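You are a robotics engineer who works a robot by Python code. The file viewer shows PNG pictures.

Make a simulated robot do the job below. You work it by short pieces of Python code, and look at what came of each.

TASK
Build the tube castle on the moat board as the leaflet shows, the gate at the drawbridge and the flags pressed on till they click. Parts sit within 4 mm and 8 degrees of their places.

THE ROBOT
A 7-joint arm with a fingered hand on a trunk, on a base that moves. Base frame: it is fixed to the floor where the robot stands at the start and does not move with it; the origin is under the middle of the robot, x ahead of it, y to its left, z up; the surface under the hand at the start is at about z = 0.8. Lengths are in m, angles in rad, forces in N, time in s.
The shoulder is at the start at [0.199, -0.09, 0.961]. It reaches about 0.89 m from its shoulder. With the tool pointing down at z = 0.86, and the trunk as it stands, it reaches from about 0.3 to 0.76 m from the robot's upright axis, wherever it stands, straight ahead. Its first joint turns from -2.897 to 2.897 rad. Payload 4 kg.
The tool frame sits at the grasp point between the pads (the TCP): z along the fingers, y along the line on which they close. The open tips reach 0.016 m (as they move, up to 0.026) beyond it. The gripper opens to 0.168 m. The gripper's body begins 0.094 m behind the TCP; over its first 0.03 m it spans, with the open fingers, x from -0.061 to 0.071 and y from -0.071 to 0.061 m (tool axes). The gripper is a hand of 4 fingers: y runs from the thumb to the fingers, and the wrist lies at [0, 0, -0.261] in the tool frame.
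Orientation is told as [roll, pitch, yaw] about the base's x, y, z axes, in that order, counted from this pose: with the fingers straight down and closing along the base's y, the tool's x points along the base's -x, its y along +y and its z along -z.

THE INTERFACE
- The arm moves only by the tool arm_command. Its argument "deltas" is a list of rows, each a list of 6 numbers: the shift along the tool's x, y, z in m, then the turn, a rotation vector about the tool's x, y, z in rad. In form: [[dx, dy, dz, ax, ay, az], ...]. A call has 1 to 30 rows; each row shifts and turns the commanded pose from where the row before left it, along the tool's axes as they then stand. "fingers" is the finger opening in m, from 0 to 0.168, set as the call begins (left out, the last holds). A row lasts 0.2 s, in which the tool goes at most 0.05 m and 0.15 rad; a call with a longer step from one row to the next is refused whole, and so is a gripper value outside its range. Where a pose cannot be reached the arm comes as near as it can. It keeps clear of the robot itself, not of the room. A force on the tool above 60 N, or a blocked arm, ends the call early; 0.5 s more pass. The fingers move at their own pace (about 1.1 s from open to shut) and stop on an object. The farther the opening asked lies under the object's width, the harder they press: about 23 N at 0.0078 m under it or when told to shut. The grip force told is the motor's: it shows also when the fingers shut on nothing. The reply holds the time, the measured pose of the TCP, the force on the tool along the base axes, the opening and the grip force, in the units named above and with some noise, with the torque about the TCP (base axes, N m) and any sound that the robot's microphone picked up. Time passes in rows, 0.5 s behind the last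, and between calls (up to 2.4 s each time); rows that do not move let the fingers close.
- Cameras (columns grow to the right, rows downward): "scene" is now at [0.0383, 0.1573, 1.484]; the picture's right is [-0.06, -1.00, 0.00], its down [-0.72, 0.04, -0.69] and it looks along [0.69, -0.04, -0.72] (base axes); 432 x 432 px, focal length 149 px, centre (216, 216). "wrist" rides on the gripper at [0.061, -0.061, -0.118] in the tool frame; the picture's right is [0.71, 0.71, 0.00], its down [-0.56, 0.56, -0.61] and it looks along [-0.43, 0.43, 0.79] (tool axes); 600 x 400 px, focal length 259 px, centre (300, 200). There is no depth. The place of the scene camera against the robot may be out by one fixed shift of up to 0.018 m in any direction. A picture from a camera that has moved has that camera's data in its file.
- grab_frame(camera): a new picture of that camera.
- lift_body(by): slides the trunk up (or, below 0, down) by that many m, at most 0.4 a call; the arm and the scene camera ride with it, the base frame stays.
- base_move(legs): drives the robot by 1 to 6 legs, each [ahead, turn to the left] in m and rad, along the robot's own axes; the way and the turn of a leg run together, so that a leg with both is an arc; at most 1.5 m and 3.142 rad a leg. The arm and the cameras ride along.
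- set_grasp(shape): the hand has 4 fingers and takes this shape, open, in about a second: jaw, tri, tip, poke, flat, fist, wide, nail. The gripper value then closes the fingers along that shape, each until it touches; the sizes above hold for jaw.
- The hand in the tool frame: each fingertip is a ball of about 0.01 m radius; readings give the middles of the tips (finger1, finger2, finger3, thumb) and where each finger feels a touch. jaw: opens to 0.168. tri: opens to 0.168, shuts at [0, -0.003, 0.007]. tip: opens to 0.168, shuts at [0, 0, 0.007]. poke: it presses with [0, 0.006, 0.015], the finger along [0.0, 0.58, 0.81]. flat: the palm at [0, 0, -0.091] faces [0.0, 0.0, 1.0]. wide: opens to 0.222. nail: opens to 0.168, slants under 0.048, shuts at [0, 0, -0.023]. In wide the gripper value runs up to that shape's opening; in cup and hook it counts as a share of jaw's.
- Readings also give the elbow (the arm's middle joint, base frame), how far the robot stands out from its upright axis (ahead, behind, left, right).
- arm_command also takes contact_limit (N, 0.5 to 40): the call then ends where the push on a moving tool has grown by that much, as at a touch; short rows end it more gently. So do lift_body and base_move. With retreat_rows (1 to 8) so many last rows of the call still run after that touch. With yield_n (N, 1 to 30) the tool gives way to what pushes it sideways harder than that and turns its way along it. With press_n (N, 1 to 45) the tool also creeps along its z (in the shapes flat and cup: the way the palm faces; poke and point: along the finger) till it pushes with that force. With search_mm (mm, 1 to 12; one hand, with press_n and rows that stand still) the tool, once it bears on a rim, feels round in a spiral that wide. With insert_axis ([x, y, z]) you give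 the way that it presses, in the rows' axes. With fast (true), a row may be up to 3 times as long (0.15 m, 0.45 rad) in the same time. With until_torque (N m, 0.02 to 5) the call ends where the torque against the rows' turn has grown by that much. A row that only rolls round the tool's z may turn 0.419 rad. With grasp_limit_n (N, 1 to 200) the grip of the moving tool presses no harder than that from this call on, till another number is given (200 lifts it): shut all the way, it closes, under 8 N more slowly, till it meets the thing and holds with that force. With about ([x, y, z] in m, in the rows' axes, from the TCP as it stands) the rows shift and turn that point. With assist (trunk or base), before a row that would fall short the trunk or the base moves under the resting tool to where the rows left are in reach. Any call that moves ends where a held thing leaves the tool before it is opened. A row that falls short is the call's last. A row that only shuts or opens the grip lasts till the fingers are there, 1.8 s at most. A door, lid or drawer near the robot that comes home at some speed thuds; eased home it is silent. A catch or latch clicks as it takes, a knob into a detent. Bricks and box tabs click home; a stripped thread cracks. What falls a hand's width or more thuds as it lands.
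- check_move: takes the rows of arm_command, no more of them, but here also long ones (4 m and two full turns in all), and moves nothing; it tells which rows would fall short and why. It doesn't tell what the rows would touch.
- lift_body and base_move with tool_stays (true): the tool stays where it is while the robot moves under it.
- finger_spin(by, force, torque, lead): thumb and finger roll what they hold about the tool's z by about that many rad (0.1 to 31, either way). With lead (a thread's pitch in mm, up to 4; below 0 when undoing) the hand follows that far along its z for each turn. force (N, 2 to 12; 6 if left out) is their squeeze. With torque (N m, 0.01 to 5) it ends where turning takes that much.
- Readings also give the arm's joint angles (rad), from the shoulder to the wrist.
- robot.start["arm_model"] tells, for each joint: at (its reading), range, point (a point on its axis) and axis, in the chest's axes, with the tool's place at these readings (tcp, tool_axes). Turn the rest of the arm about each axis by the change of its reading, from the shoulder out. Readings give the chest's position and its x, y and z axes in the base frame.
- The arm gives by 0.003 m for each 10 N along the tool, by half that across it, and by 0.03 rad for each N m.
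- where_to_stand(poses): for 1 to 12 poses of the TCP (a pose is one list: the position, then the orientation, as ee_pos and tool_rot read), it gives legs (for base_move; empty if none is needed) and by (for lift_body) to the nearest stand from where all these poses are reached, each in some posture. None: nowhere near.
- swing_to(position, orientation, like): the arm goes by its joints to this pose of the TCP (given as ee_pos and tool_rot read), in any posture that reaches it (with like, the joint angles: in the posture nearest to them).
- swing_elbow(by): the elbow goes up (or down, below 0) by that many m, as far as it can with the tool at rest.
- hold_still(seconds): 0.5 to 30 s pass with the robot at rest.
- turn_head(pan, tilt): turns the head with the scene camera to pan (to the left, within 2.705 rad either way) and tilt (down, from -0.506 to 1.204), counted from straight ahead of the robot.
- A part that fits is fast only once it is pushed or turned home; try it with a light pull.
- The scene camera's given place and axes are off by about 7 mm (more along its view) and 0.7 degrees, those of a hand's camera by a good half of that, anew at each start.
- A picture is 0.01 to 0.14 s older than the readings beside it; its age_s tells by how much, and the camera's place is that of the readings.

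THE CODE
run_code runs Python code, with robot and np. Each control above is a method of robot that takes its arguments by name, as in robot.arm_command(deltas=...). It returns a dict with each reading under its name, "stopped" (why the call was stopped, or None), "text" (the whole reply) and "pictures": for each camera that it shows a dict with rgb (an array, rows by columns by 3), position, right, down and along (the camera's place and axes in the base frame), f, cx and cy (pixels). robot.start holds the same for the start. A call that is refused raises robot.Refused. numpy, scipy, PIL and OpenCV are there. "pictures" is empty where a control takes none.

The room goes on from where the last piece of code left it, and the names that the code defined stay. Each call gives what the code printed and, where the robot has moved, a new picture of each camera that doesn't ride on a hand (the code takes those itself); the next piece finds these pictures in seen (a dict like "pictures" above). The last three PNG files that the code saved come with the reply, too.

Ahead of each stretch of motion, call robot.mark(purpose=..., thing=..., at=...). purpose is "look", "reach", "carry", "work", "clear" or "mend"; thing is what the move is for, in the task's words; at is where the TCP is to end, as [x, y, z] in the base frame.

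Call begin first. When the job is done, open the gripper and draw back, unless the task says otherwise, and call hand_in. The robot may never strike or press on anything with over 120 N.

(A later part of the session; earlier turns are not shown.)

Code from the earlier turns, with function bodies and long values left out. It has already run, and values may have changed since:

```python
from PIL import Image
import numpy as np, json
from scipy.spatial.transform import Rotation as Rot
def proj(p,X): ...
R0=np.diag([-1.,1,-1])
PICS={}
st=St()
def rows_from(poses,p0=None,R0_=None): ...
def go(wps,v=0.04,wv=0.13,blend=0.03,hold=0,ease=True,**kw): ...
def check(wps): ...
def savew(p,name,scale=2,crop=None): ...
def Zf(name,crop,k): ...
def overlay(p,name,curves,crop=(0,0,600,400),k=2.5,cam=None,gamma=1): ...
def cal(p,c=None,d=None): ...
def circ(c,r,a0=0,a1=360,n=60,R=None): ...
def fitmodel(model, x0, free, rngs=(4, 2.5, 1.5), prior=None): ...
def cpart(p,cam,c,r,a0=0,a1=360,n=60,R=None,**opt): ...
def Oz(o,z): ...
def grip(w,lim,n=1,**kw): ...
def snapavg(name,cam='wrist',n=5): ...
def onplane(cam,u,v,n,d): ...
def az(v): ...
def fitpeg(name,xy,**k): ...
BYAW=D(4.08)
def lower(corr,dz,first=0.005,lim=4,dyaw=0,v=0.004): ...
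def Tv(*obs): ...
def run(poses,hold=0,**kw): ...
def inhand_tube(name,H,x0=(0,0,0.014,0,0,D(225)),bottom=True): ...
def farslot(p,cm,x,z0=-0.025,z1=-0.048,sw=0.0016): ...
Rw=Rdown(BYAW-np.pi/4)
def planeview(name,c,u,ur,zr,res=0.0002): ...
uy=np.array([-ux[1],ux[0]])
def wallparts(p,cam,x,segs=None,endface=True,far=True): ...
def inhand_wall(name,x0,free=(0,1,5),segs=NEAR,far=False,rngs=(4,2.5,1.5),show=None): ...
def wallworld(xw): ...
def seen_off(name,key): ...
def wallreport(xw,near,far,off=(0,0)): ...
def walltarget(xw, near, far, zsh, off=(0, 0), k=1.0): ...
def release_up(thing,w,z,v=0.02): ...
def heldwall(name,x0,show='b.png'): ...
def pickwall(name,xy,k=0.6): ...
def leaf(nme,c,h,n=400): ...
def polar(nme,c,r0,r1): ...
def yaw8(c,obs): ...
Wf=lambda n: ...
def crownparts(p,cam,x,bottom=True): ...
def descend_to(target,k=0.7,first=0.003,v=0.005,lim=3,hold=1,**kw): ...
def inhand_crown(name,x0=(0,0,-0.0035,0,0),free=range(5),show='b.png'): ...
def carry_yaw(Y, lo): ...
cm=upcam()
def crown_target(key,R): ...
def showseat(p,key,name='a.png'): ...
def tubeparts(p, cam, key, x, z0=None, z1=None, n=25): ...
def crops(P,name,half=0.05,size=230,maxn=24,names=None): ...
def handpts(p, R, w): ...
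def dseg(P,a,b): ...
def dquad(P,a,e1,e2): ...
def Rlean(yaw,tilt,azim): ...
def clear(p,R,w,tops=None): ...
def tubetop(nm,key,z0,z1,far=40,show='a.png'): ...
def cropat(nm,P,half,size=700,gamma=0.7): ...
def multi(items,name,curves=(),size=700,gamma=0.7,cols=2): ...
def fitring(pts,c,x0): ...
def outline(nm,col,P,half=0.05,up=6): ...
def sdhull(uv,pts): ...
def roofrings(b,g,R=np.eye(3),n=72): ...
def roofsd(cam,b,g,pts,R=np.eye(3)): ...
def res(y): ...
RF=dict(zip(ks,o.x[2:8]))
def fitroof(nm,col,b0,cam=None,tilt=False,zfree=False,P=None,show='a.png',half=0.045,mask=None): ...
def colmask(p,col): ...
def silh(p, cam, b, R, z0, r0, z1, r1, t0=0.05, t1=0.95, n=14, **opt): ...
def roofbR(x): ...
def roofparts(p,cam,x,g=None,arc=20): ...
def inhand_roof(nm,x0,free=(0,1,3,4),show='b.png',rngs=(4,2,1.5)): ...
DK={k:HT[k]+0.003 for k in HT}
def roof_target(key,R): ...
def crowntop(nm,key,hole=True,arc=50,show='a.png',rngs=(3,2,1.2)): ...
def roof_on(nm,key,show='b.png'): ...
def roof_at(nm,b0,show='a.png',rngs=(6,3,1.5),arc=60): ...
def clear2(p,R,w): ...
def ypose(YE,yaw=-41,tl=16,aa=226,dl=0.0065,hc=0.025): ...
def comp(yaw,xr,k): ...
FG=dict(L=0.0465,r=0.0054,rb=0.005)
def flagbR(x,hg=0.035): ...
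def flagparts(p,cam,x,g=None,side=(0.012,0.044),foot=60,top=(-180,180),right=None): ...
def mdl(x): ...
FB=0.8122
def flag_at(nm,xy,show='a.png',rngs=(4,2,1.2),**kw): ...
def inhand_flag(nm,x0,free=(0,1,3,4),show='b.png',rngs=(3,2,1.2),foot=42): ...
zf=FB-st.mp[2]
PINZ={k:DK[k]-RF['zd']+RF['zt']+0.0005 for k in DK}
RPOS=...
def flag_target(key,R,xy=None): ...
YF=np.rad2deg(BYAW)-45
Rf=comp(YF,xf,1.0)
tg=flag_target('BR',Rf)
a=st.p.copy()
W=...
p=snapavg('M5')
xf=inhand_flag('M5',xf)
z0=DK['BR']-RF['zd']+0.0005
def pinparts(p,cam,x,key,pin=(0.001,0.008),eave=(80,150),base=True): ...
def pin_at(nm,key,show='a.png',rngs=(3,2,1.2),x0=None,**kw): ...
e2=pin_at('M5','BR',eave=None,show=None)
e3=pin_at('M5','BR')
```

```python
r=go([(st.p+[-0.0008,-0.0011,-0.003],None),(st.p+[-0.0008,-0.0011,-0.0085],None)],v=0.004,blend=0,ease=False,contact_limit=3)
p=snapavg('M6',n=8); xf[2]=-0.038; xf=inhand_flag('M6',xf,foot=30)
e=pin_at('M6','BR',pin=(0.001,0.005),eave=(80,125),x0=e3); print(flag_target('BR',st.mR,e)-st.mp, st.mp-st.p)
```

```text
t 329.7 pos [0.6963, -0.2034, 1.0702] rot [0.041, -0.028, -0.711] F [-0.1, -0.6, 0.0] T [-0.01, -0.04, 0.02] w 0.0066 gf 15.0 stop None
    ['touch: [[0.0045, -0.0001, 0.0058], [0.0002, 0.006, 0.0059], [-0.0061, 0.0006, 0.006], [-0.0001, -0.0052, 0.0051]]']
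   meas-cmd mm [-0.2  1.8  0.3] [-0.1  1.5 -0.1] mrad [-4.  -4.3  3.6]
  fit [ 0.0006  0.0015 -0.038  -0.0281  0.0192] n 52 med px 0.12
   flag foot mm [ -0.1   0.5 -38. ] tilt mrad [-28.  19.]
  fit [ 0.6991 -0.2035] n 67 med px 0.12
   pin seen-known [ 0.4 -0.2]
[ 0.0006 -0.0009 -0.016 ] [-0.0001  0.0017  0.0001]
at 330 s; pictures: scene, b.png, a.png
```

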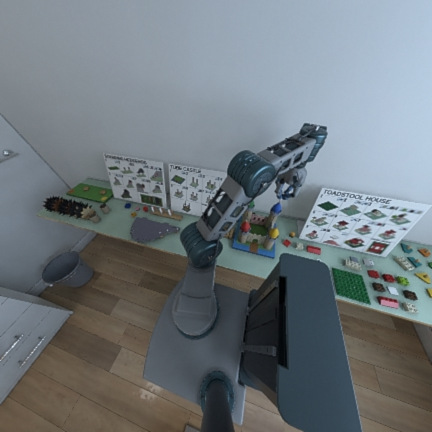

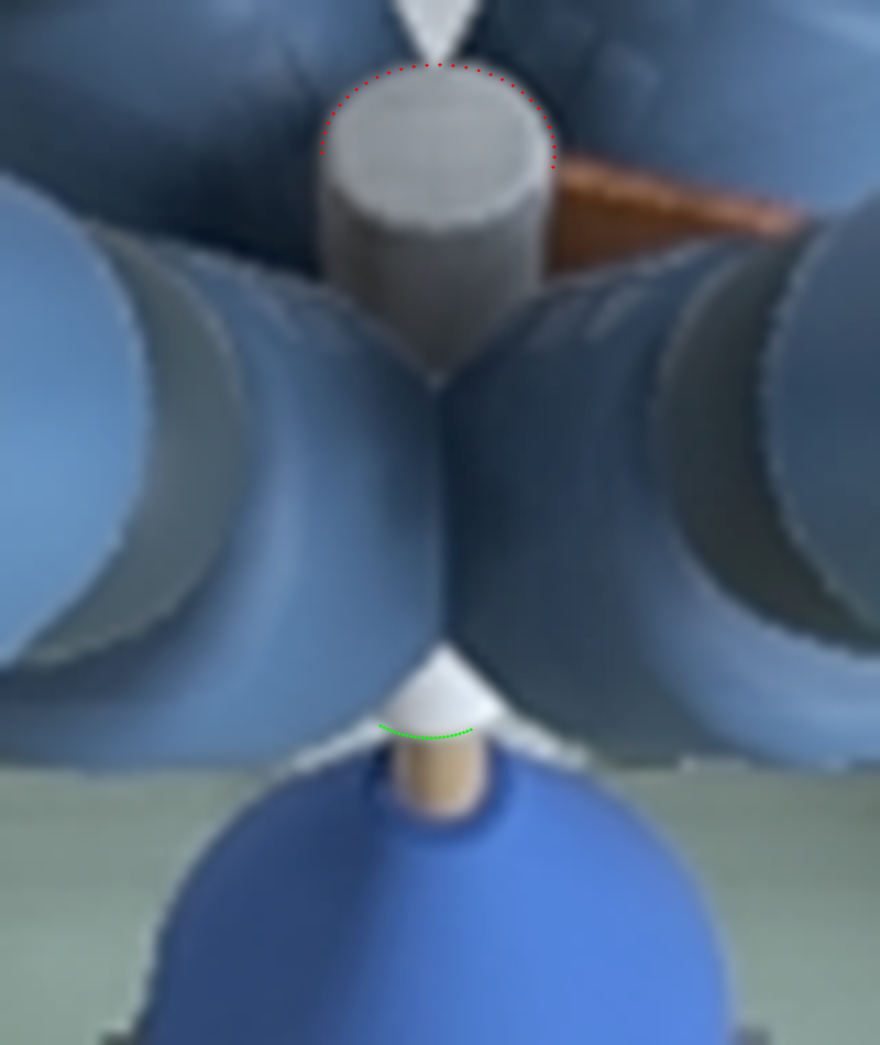

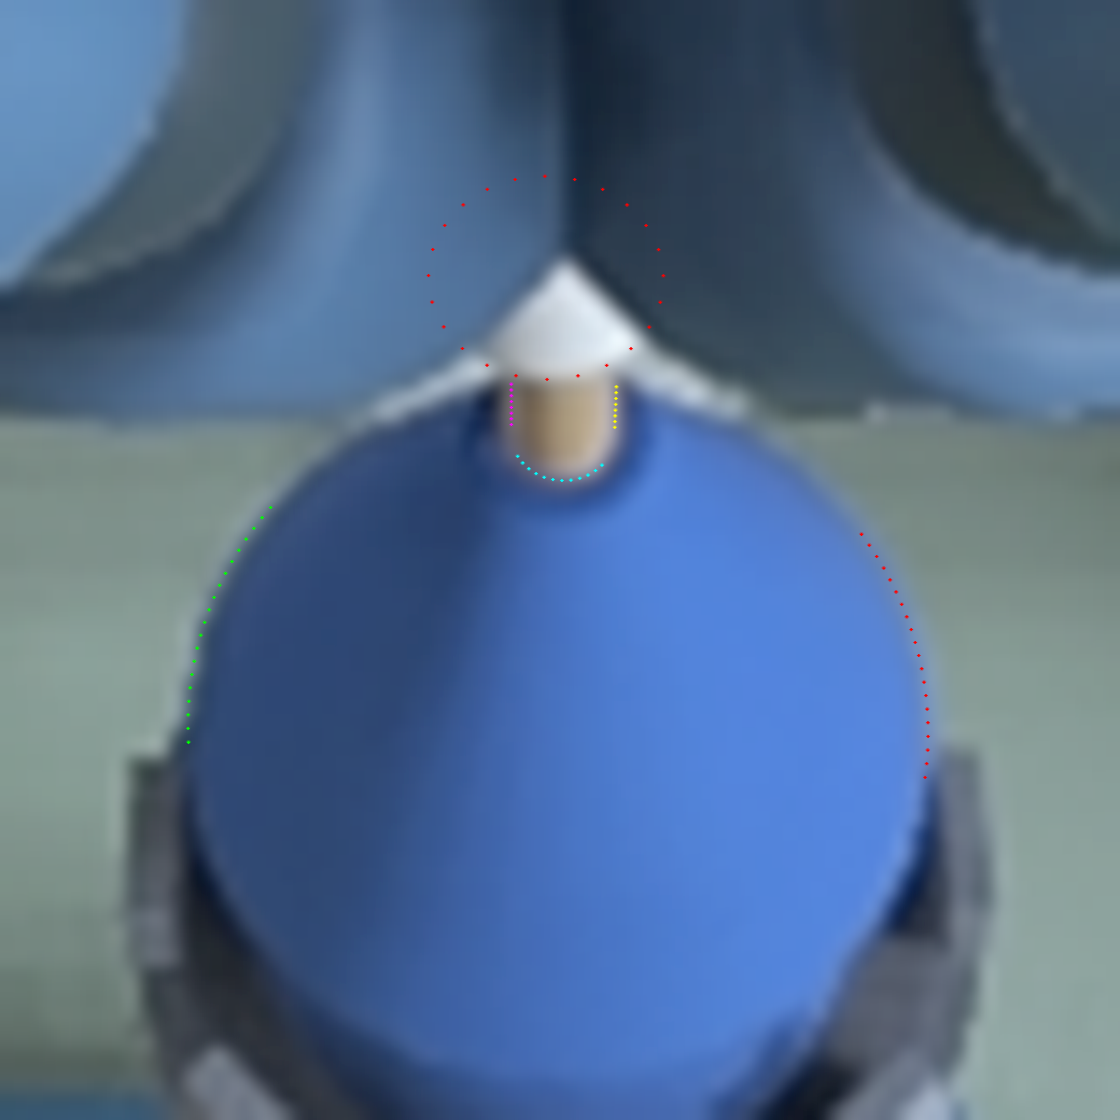

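```python
robot.mark(purpose='work',thing='first flag',at=[0.697,-0.204,1.054])
tg=flag_target('BR',st.mR,e)
r=go([(st.p+[0.0004,-0.0005,-0.003],None),(st.p+[0.0004,-0.0005,-0.018],None)],v=0.003,blend=0,ease=False,contact_limit=3)
print(r['text']); print(st.mp-tg)
p=snapavg('M7',n=8); xf2=inhand_flag('M7',xf,foot=30)
```

```text
t 331.9 pos [0.6971, -0.2045, 1.0546] rot [0.041, -0.027, -0.71] F [0.1, -0.6, 1.1] T [-0.02, 0.04, 0.0] w 0.0066 gf 14.0 stop stopped in row 7: the force on the tool changed by as much as was asked; the commanded pose now lies on the row's line, as far along as the tool got
    ['touch: [[0.0058, 0.0003, 0.0056], [-0.0001, 0.0059, 0.0053], [-0.0062, -0.0003, 0.0067], [-0.0008, -0.005, 0.0058]]', 'heard: snap', "stopped in row 7: the force on the tool changed by as much as was asked; the commanded pose now lies on the row's line, as far along as the tool got"]
   meas-cmd mm [ 0.2  1.2 -0. ] [0.6 1.6 0. ] mrad [-3.5 -4.2  3.6]
t: 331.9
ee_pos: [0.6971, -0.2045, 1.0546]
tool_rot: [0.041, -0.027, -0.71]
wrist_force: [0.1, -0.6, 1.1]
ft_torque: [-0.02, 0.04, 0.0]
gripper_width: 0.0066
gripper_force: 14.0
shape: jaw
fingertips: [[0.0119, 0.0009, 0.0055], [0.0002, 0.0119, 0.006], [-0.0124, 0.0002, 0.006], [-0.0006, -0.011, 0.006]]
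touch: [[0.0058, 0.0003, 0.0056], [-0.0001, 0.0059, 0.0053], [-0.0062, -0.0003, 0.0067], [-0.0008, -0.005, 0.0058]]
joint angles: [1.283, 1.031, 0.588, 1.045, -0.401, 1.471, -1.141]
elbow: [0.4466, -0.0534, 1.2938]
joints allow a turn about the tool's z of: [4.189, -2.793]
trunk travel left (down, up): [-0.583, 0.007]
robot x, y, heading: [0.1604, -0.058, 1.629]
stands out: [0.263, 0.263, 0.267, 0.582]
chest position: [0.1588, -0.0603, 1.099]
chest axes: [[-0.0626, 0.998, 0.0], [-0.998, -0.0626, 0.0], [0.0, 0.0, 1.0]]
head pan, tilt: [-1.299, 0.85]
heard: snap
stopped in row 7: the force on the tool changed by as much as was asked; the commanded pose now lies on the row's line, as far along as the tool got
[0.0003 0.0002 0.0007]
  fit [ 0.0008  0.0015 -0.038  -0.0389  0.0278] n 53 med px 0.1
   flag foot mm [ -0.2   0.1 -38. ] tilt mrad [-39.  28.]
at 332 s; pictures: scene, b.png
```

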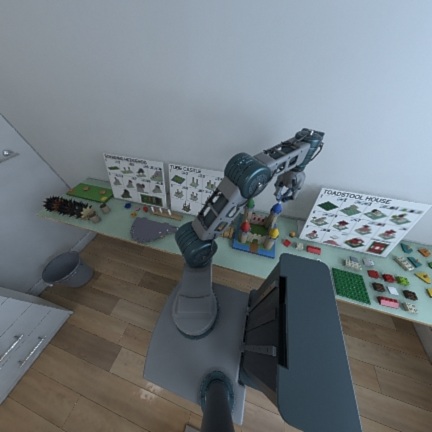

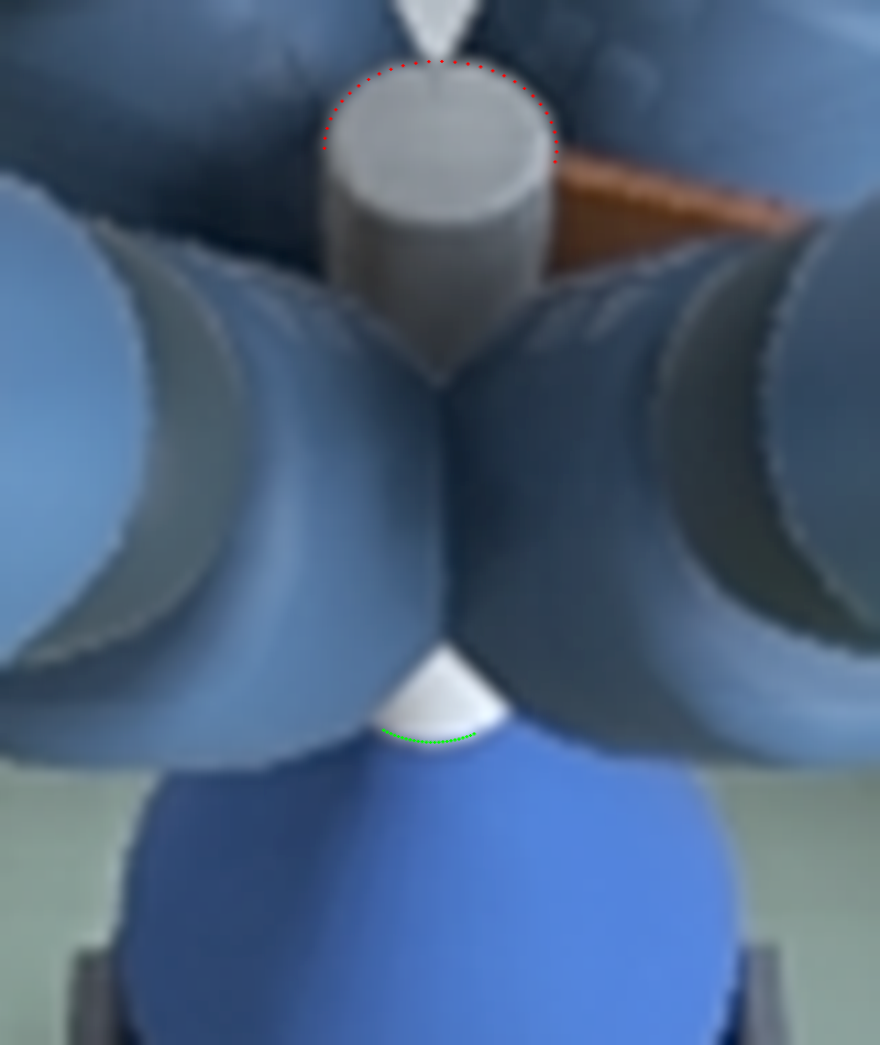

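```python
def roof_rel(nm,key):
    # roof's eave in the hand's frame: free height
    p=PICS[nm]; b,_=flagbR(xf); Rw_=p['R']@R0; up=Rw_.T@[0,0,1.]
    Rt=Rot.align_vectors([up],[[0,0,1.]])[0].as_matrix()
    def mdl(x):
        c=b+up*x[0]+[x[1],-x[1],0]; v=cm['position']-c; a=np.rad2deg(np.arctan2(v[1],v[0]))
        return [cpart(p,cm,c,RF['re'],a+s*85-22,a+s*85+22,20,R=Rt,thr=5) for s in(1,-1)]+[cpart(p,cm,c,RF['re'],a-40,a+40,30,R=Rt,thr=2.5)]
    x,_=fitmodel(mdl,[-0.031,0],(0,1),rngs=(4,2,1.5)); return x[0]
z1=roof_rel('M7','BR'); zt1=st.mp[2]
r=go([(st.p+[0,0,0.005],None)],v=0.003,blend=0,ease=False,contact_limit=3)
p=snapavg('M8',n=8); z2=roof_rel('M8','BR'); print('hand rose',st.mp[2]-zt1,'eave under the foot before/after',z1,z2)
def pair(n1,n2,name,crop=(243,70,343,220),k=7):
    ims=[np.array(Image.fromarray(PICS[n]['rgb']).crop(crop).resize(((crop[2]-crop[0])*k,(crop[3]-crop[1])*k),Image.LANCZOS).rotate(180)) for n in(n1,n2)]
    Image.fromarray((255*(np.hstack(ims)/255.)**0.75).astype(np.uint8)).save(name)
pair('M7','M8','a.png')
```

```text
fit [-0.0329  0.    ] n 67 med px 0.34
t 332.8 pos [0.6964, -0.205, 1.0593] rot [0.039, -0.027, -0.71] F [0.1, -0.7, -0.5] T [0.0, -0.02, 0.01] w 0.0066 gf 14.4 stop None
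    ['touch: [[0.0051, 0.0002, 0.0057], [-0.0007, 0.006, 0.0063], [-0.0056, 0.0, 0.006], [0.0003, -0.0046, 0.006]]']
   meas-cmd mm [-0.5  0.7 -0.3] [ 1.6  0.4 -0.2] mrad [-4.1 -3.7  3.6]
  fit [-0.0311  0.0002] n 65 med px 0.18
hand rose 0.004715133818574024 eave under the foot before/after -0.03291386040279503 -0.031053842967100898
at 333 s; pictures: scene, a.png
```

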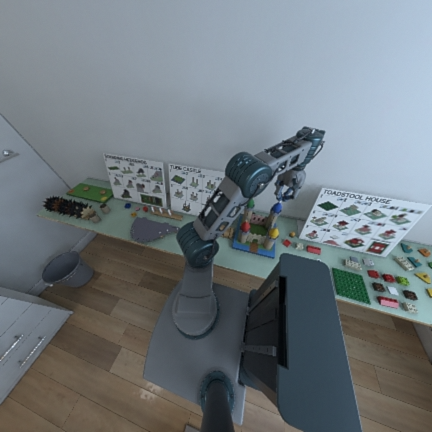

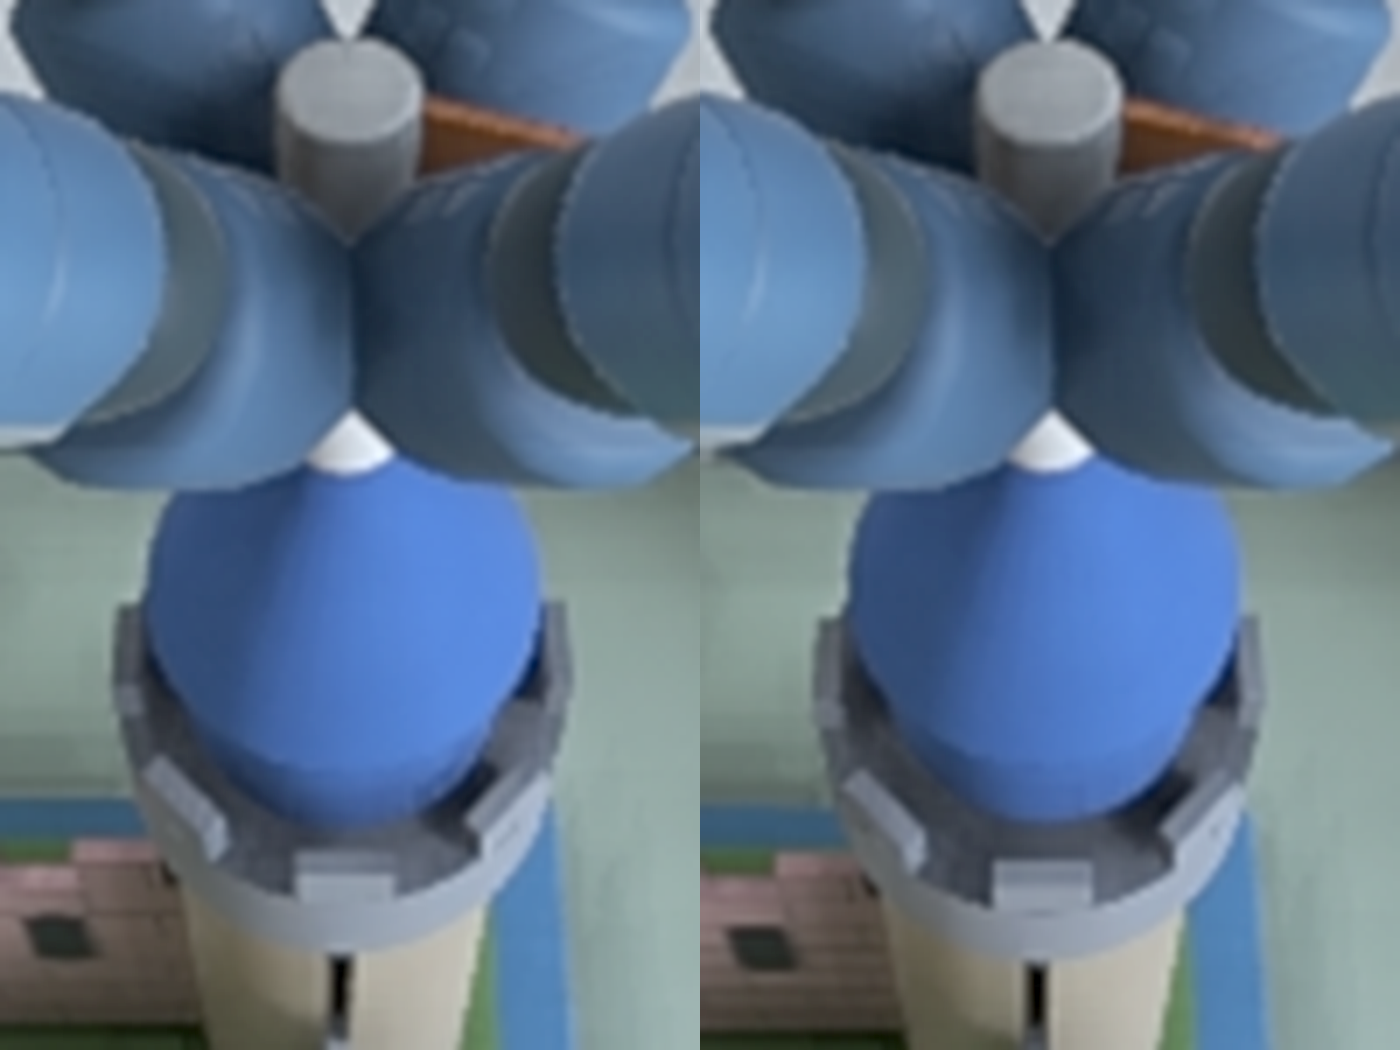

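```python
r=go([(st.p+[0,0,-0.007],None)],v=0.003,blend=0,ease=False,contact_limit=3); print(st.mp-tg)
robot.mark(purpose='clear',thing='first flag',at=[0.697,-0.204,1.09])
r=run([],hold=2,fingers=0.034)
p=snapavg('M9',n=8); savew(p,'a.png',8,crop=(223,70,363,220))
```

```text
t 334.2 pos [0.6976, -0.204, 1.0553] rot [0.039, -0.028, -0.711] F [0.1, -0.1, 1.2] T [-0.01, 0.03, -0.02] w 0.0063 gf 13.8 stop stopped in row 3: the force on the tool changed by as much as was asked; the commanded pose now lies on the row's line, as far along as the tool got
    ['touch: [[0.0048, -0.0004, 0.0066], [-0.0003, 0.0063, 0.0061], [-0.0058, 0.0, 0.0065], [0.0004, -0.0056, 0.0066]]', "stopped in row 3: the force on the tool changed by as much as was asked; the commanded pose now lies on the row's line, as far along as the tool got"]
   meas-cmd mm [ 0.7  1.7 -0.1] [0.1 2.6 0.1] mrad [-5.6 -5.1  3.7]
[0.0003 0.0009 0.0015]
t 335.5 pos [0.6976, -0.204, 1.0549] rot [0.041, -0.027, -0.711] F [0.9, 0.4, -0.3] T [0.01, 0.01, 0.02] w 0.0345 gf 0.1 stop None
    ['mean force: [-0.09, 0.06, 0.72]']
   meas-cmd mm [ 0.7  1.7 -0.5] [ 0.1  2.6 -0.2] mrad [-4.3 -5.4  3.6]
at 336 s; pictures: scene, a.png
```

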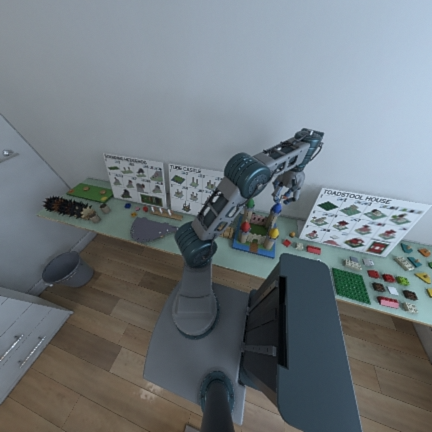

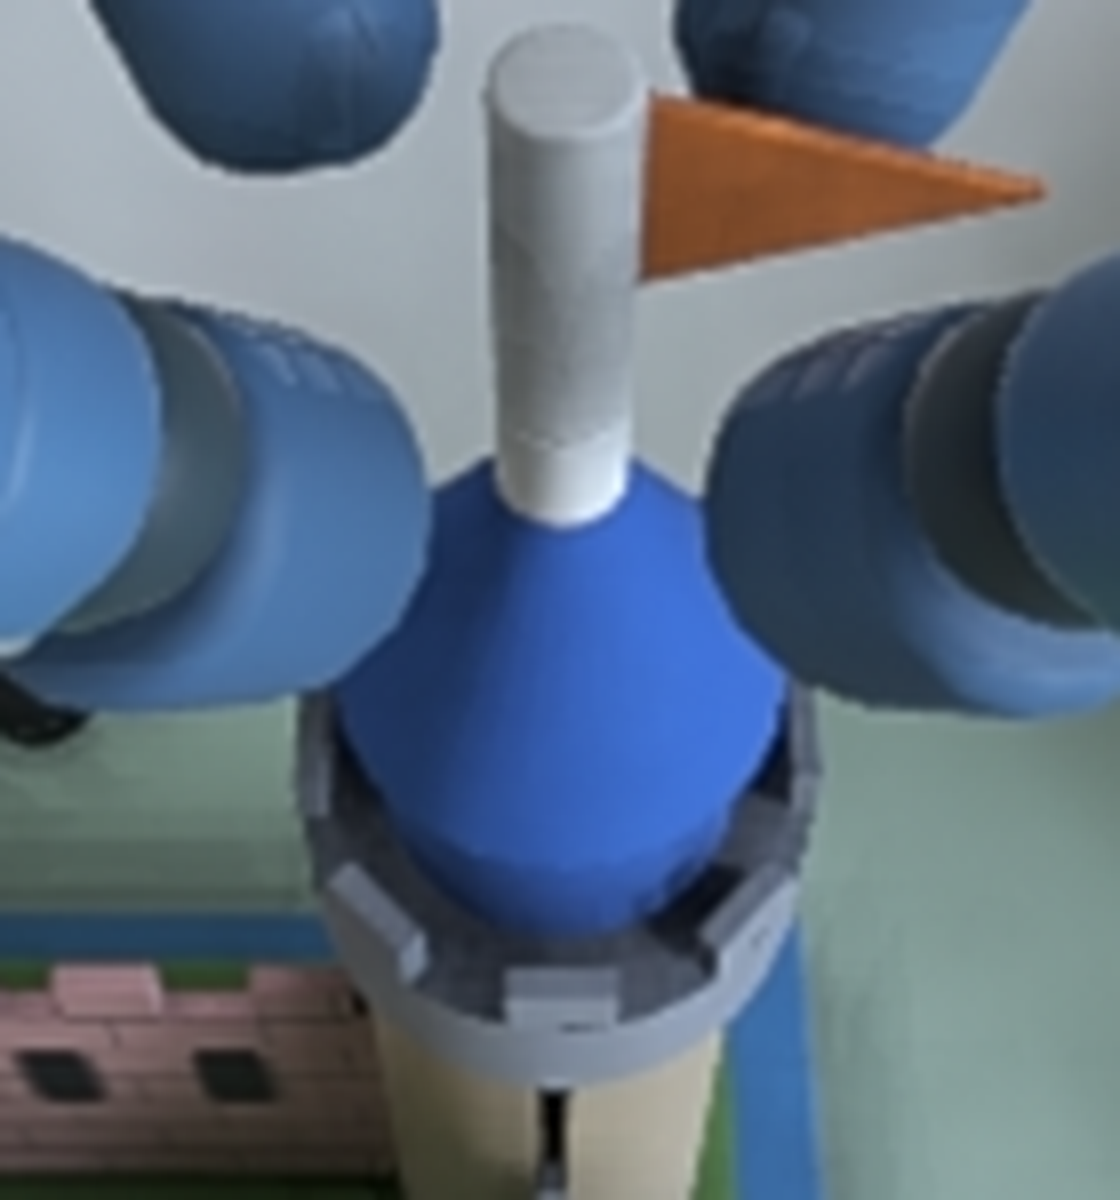

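```python
def pennant(nm,key,rt,rb,tip,crop=(223,70,363,220),k=8):
    Z=Zf(nm,crop,k); zt=PINZ[key]+FG['L']; a=(Oz(Z(*rt),zt-0.0015)+Oz(Z(*rb),zt-0.020))/2; b=Oz(Z(*tip),zt-0.0108)
    print('pennant az - wanted',np.rad2deg(np.arctan2(*(b-a)[1::-1]))-(np.rad2deg(BYAW)-90),'len',np.linalg.norm(b-a))
pennant('M9','BR',(650,93),(641,283),(1047,191))
GOFF=Rw@R0@np.array([0.0006,0.0013,0]); print(GOFF)
FLG=[np.array([0.5912,0.3398])+uy[:2]*0.06*i for i in range(4)]; print(FLG)
def to_flag(i,nm,W0):
    f=FLG[i]-GOFF[:2]
    robot.mark(purpose='reach',thing=['first','second','third','fourth'][i]+' flag',at=[float(f[0]),float(f[1]),0.853])
    W=W0+[([f[0]-0.004,f[1],0.96],Rw),([f[0],f[1],0.892],Rw)]
    t=robot.check_move(deltas=rows_from([(np.asarray(q,float),st.R if R_ is None else R_) for q,R_ in W]))['text']; assert 'every row' in t,t
    r=go(W,v=0.044,blend=0.02,hold=2)
    p=snapavg(nm); savew(p,'c.png',2.5); return flag_at(nm,FLG[i])
a=st.p.copy()
f=to_flag(1,'N1',[(a+[0,0,0.034],None),([0.62,-0.08,1.09],Rw),([0.575,0.25,1.03],Rw)]); print(f-FLG[1], f-GOFF[:2]-st.mp[:2])
```

```text
pennant az - wanted 0.32087972680622556 len 0.02860946477137217
[0.0013 0.0006 0.    ]
[array([0.5912, 0.3398]), array([0.5869, 0.3996]), array([0.5827, 0.4595]), array([0.5784, 0.5193])]
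t 339.9 pos [0.5856, 0.3996, 0.8924] rot [0.001, -0.002, -0.712] F [-0.2, -0.3, 0.2] T [0.01, -0.03, 0.0] w 0.0347 gf 0.0 stop None
    ['mean force: [0.24, -0.28, -0.73]']
   meas-cmd mm [-0.   0.5  0.4] [0.4 1.2 1.2] mrad [-1.1 -3.   1.9]
  fit [0.5864 0.3994 0.8122 0.     0.    ] n 69 med px 0.13
[-0.0005 -0.0002] [-0.0007 -0.0011]
at 340 s; pictures: scene, c.png, a.png
```

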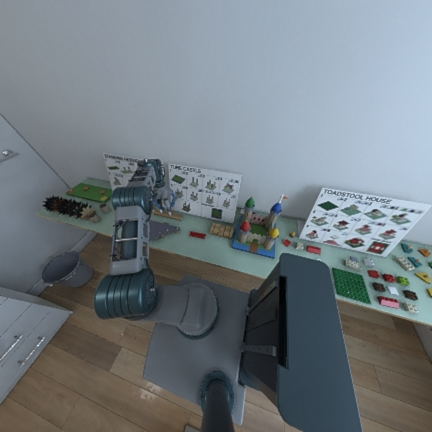

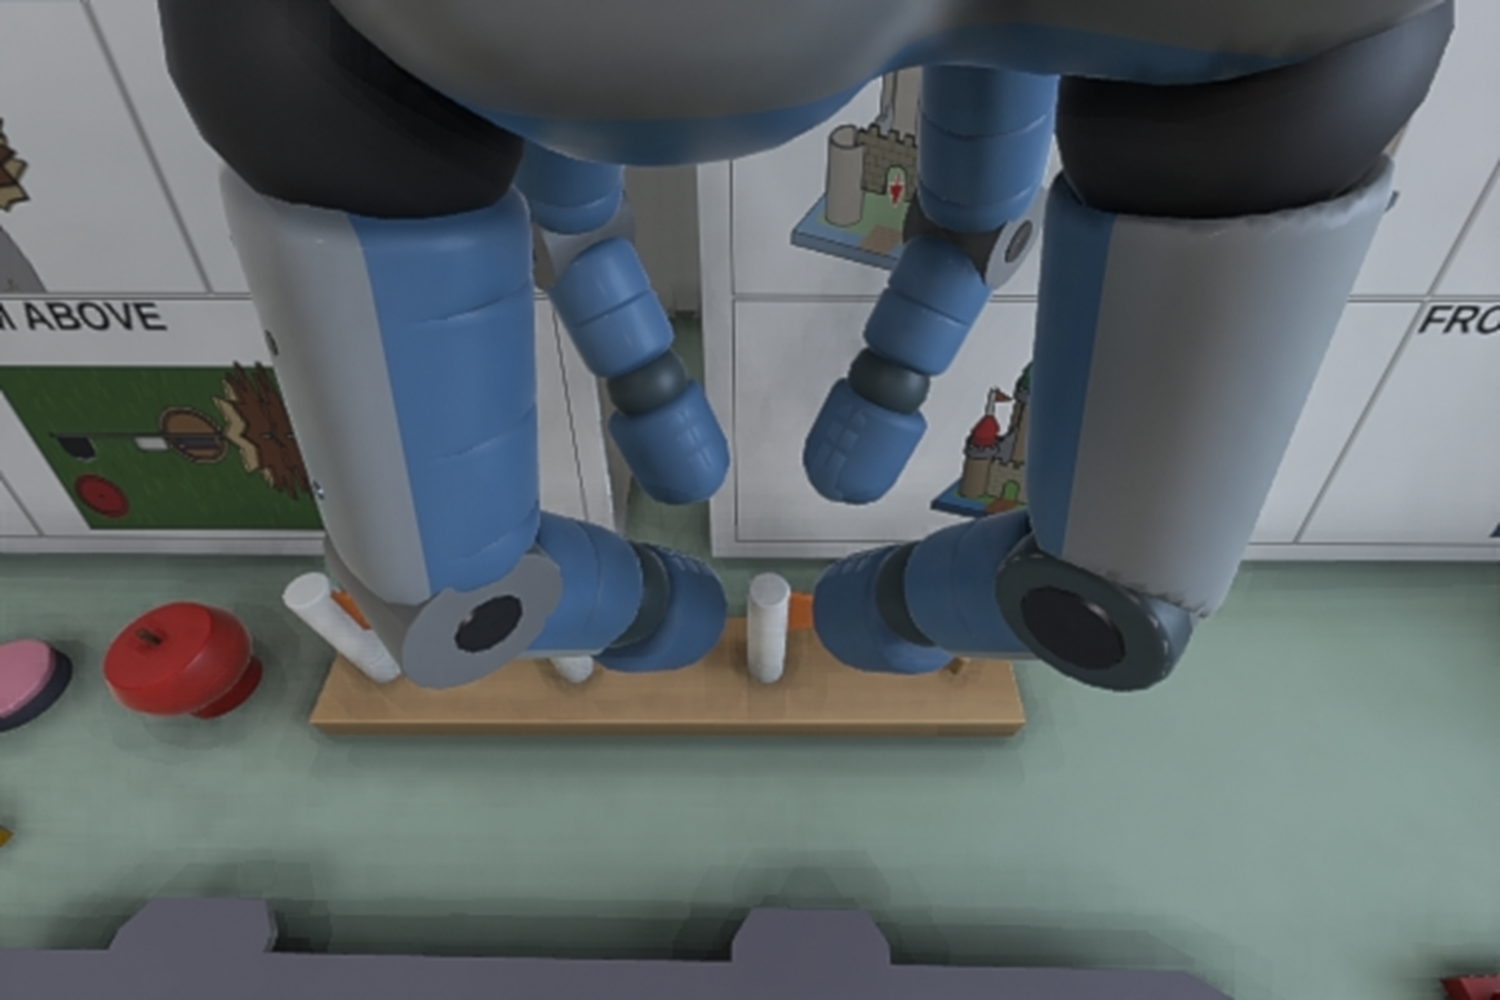

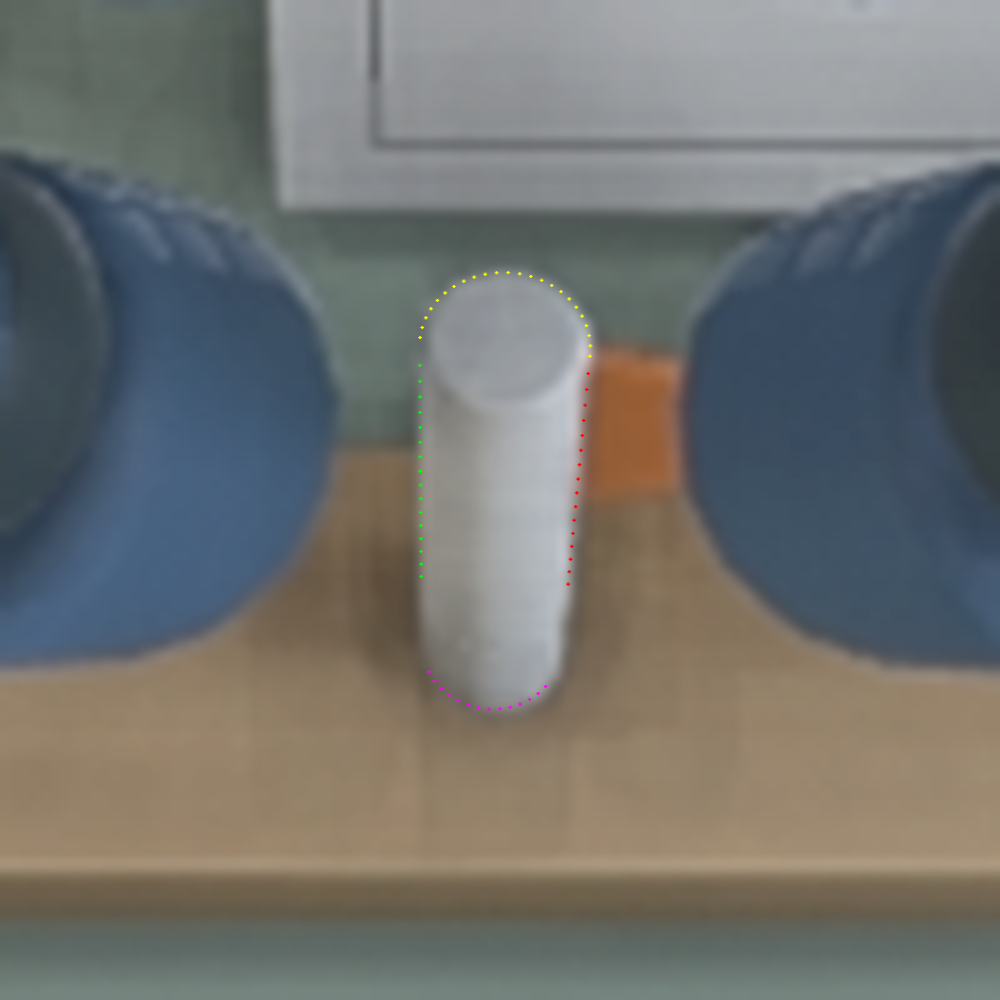

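```python
def take_flag(f,n1,n2,n3):
    global xf
    g=f-GOFF[:2]
    r=descend_to([g[0],g[1],0.8535],k=0.6,first=0.008,v=0.008,lim=3,hold=0); assert not r['stopped']
    snapavg(n1); f2=flag_at(n1,f,foot=40,show=None); d=f2-GOFF[:2]-st.mp[:2]; print('off',d,st.mp[2])
    if np.linalg.norm(d)>0.0012: r=run([(st.p+[0.85*d[0],0.85*d[1],0],st.R)],hold=0)
    r=grip(0.0,7.5); snapavg(n2); zf=FB-(st.mp[2]+PICS[n1]['tcp'][2])/2
    xf=inhand_flag(n2,[0.0006,0.0013,zf,0,0],show='a.png'); return zf
zf=take_flag(f,'N2','N3','N4')
robot.mark(purpose='carry',thing='second flag',at=[0.688,-0.068,1.055])
r=go([(st.p+[0,0,0.016],None)],v=0.005,blend=0,ease=False,contact_limit=6,fingers=0.0,grasp_limit_n=14)
p=snapavg('N4'); xf[2]=zf+0.0013; xf=inhand_flag('N4',xf)
```

```text
t 341.9 pos [0.5851, 0.3969, 0.8501] rot [0.001, -0.002, -0.712] F [-0.4, 1.4, -0.4] T [0.04, 0.01, 0.01] w 0.0347 gf 0.0 stop None
   meas-cmd mm [ 0.1 -1.4 -2.6] [-0.6 -0.3 -2.9] mrad [-0.7 -2.7  2.5]
  fit [0.5866 0.399  0.8122 0.     0.    ] n 70 med px 0.21
off [0.0005 0.001 ] 0.8499355407032827
t 343.4 pos [0.5851, 0.397, 0.8505] rot [0.002, -0.002, -0.712] F [0.0, 0.5, 1.1] T [0.03, 0.02, -0.01] w 0.007 gf 5.1 stop None
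    ['mean force: [0.02, 0.14, 0.2]', 'touch: [[0.0062, 0.0008, 0.0066], [-0.001, 0.0065, 0.0076], [-0.0052, 0.0001, 0.0068], [-0.0006, -0.0058, 0.0058]]']
   meas-cmd mm [ 0.1 -1.3 -2.2] [-0.5 -0.2 -2.6] mrad [-0.2 -3.4  2.6]
    tips [[0.013, -0.0004, 0.0064], [-0.0005, 0.0135, 0.0075], [-0.0126, -0.0004, 0.0069], [-0.0004, -0.0125, 0.006]]
  fit [ 0.0007  0.0013 -0.0379 -0.0117  0.0006] n 53 med px 0.1
   flag foot mm [  0.6   0.9 -37.9] tilt mrad [-12.   1.]
t 344.6 pos [0.5844, 0.3983, 0.8657] rot [0.002, -0.002, -0.712] F [0.0, -0.7, 0.2] T [-0.02, 0.01, -0.01] w 0.0074 gf 10.2 stop None
    ['touch: [[0.0063, 0.0008, 0.0058], [0.0, 0.0061, 0.0073], [-0.005, 0.0004, 0.0061], [0.0001, -0.0053, 0.0057]]']
   meas-cmd mm [-0.6  0.  -3. ] [-1.2  0.4 -3. ] mrad [-0.2 -3.1  2.1]
  fit [ 0.0003  0.0011 -0.0366 -0.0097 -0.0012] n 52 med px 0.12
   flag foot mm [  0.4   0.7 -36.6] tilt mrad [-10.  -1.]
at 345 s; pictures: scene, a.png, b.png
```

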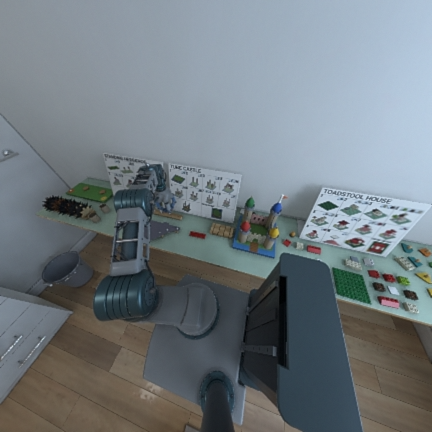

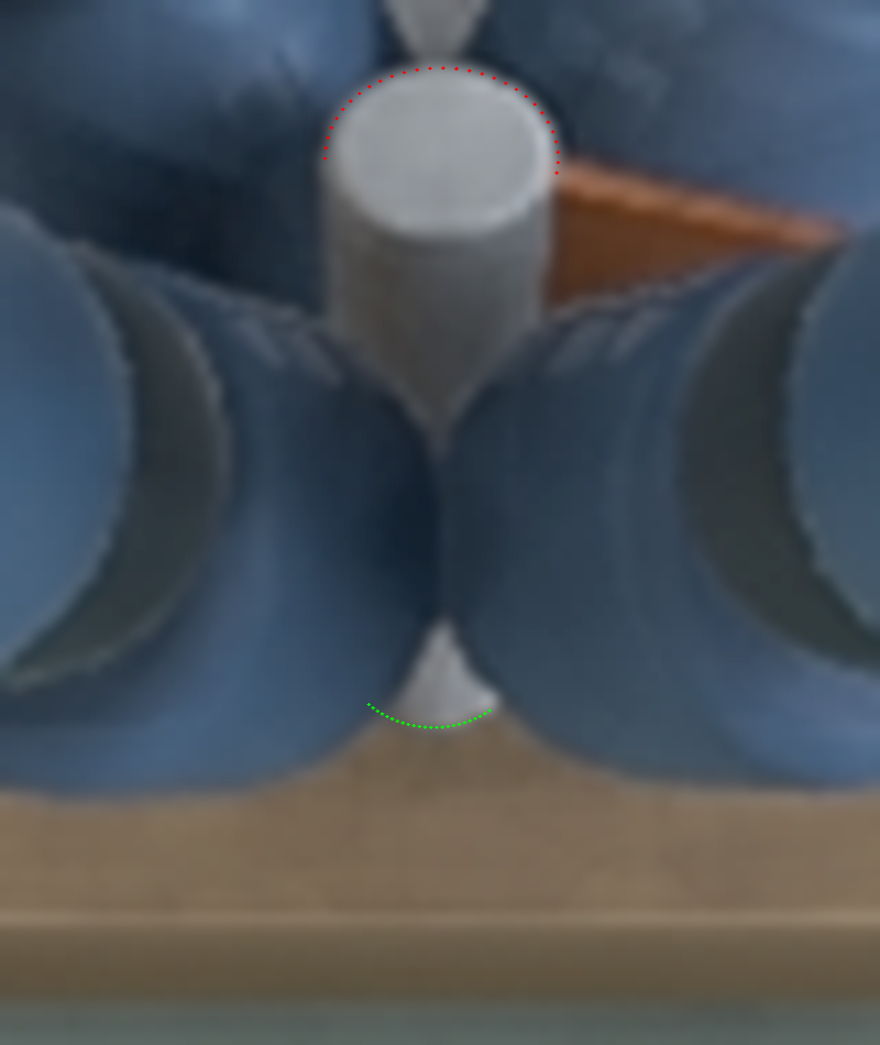

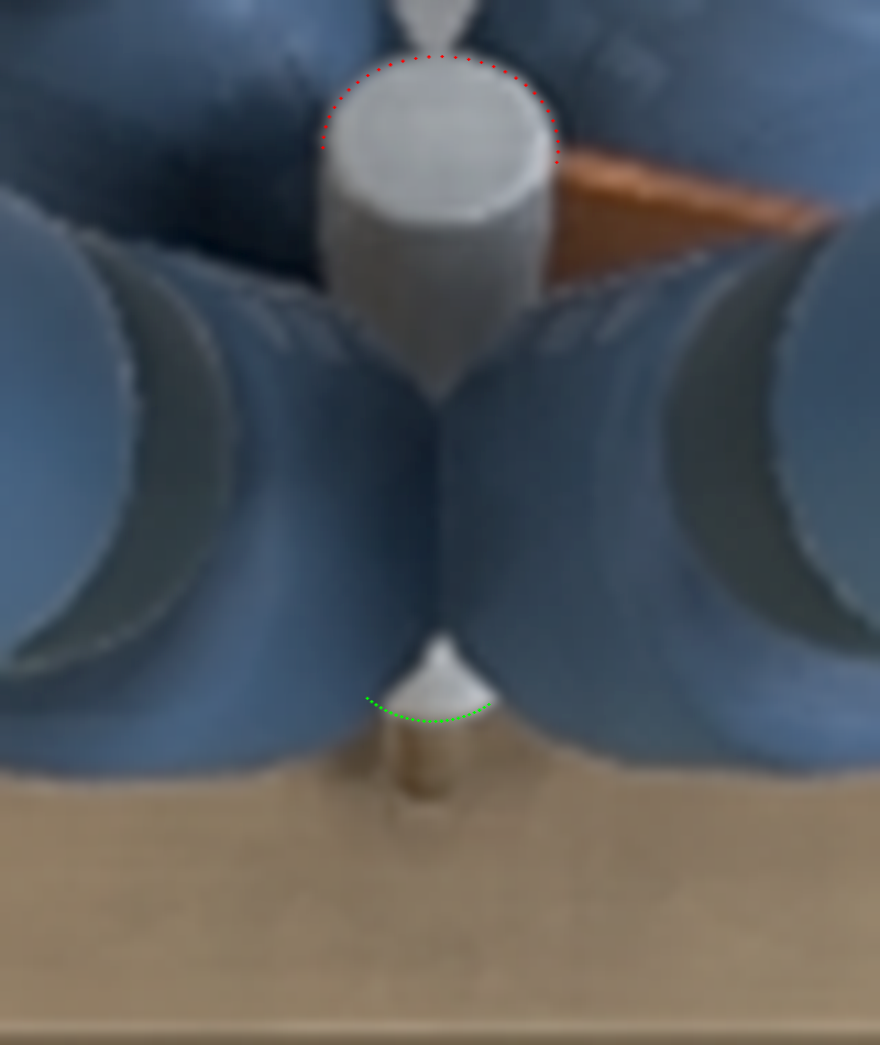

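```python
Rf=comp(YF,xf,1.0); tg=flag_target('BL',Rf); print(tg)
a=st.p.copy()
W=[(a+[-0.005,0,0.08],None),([0.60,0.17,1.07],Rf),([0.655,-0.01,1.092],Rf),([tg[0],tg[1],1.09],Rf),([tg[0],tg[1],tg[2]+0.024],Rf)]
t=robot.check_move(deltas=rows_from([(np.asarray(q,float),st.R if R_ is None else R_) for q,R_ in W]))['text']; print(t)
assert 'every row' in t
robot.mark(purpose='carry',thing='second flag',at=[float(v) for v in tg])
r=go(W,v=0.042,blend=0.02,hold=3)
p=snapavg('O1'); savew(p,'c.png',2.5)
xf=inhand_flag('O1',xf); e=pin_at('O1','BL'); d=flag_target('BL',st.mR,e)-st.mp; print(d*1000)
```

```text
[ 0.6878 -0.0682  1.0527]
every row is in reach
fingertips at the last pose, as now bent (base frame): [[0.678, -0.058, 1.07], [0.696, -0.058, 1.069], [0.697, -0.075, 1.07], [0.68, -0.076, 1.07]]
t 348.5 pos [0.6866, -0.0661, 1.0761] rot [0.007, -0.001, -0.711] F [0.0, 0.6, -1.0] T [0.02, -0.03, 0.01] w 0.0075 gf 13.7 stop None
    ['mean force: [0.04, 0.26, 0.03]', 'touch: [[0.0064, 0.0004, 0.0065], [0.0003, 0.0067, 0.0068], [-0.0046, -0.0003, 0.0055], [0.0004, -0.0051, 0.0059]]']
   meas-cmd mm [-1.2  2.1 -0.6] [-2.6  3.7 -1.2] mrad [-4.1 -0.5  4.2]
  fit [ 0.0005  0.0014 -0.0366 -0.0203 -0.0078] n 52 med px 0.11
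   flag foot mm [  0.8   0.6 -36.6] tilt mrad [-20.  -8.]
  fit [ 0.6895 -0.0681] n 65 med px 0.13
   pin seen-known [ 0.7 -0.5]
[  2.3379  -2.9033 -23.1263]
at 349 s; pictures: scene, c.png, b.png, a.png
```

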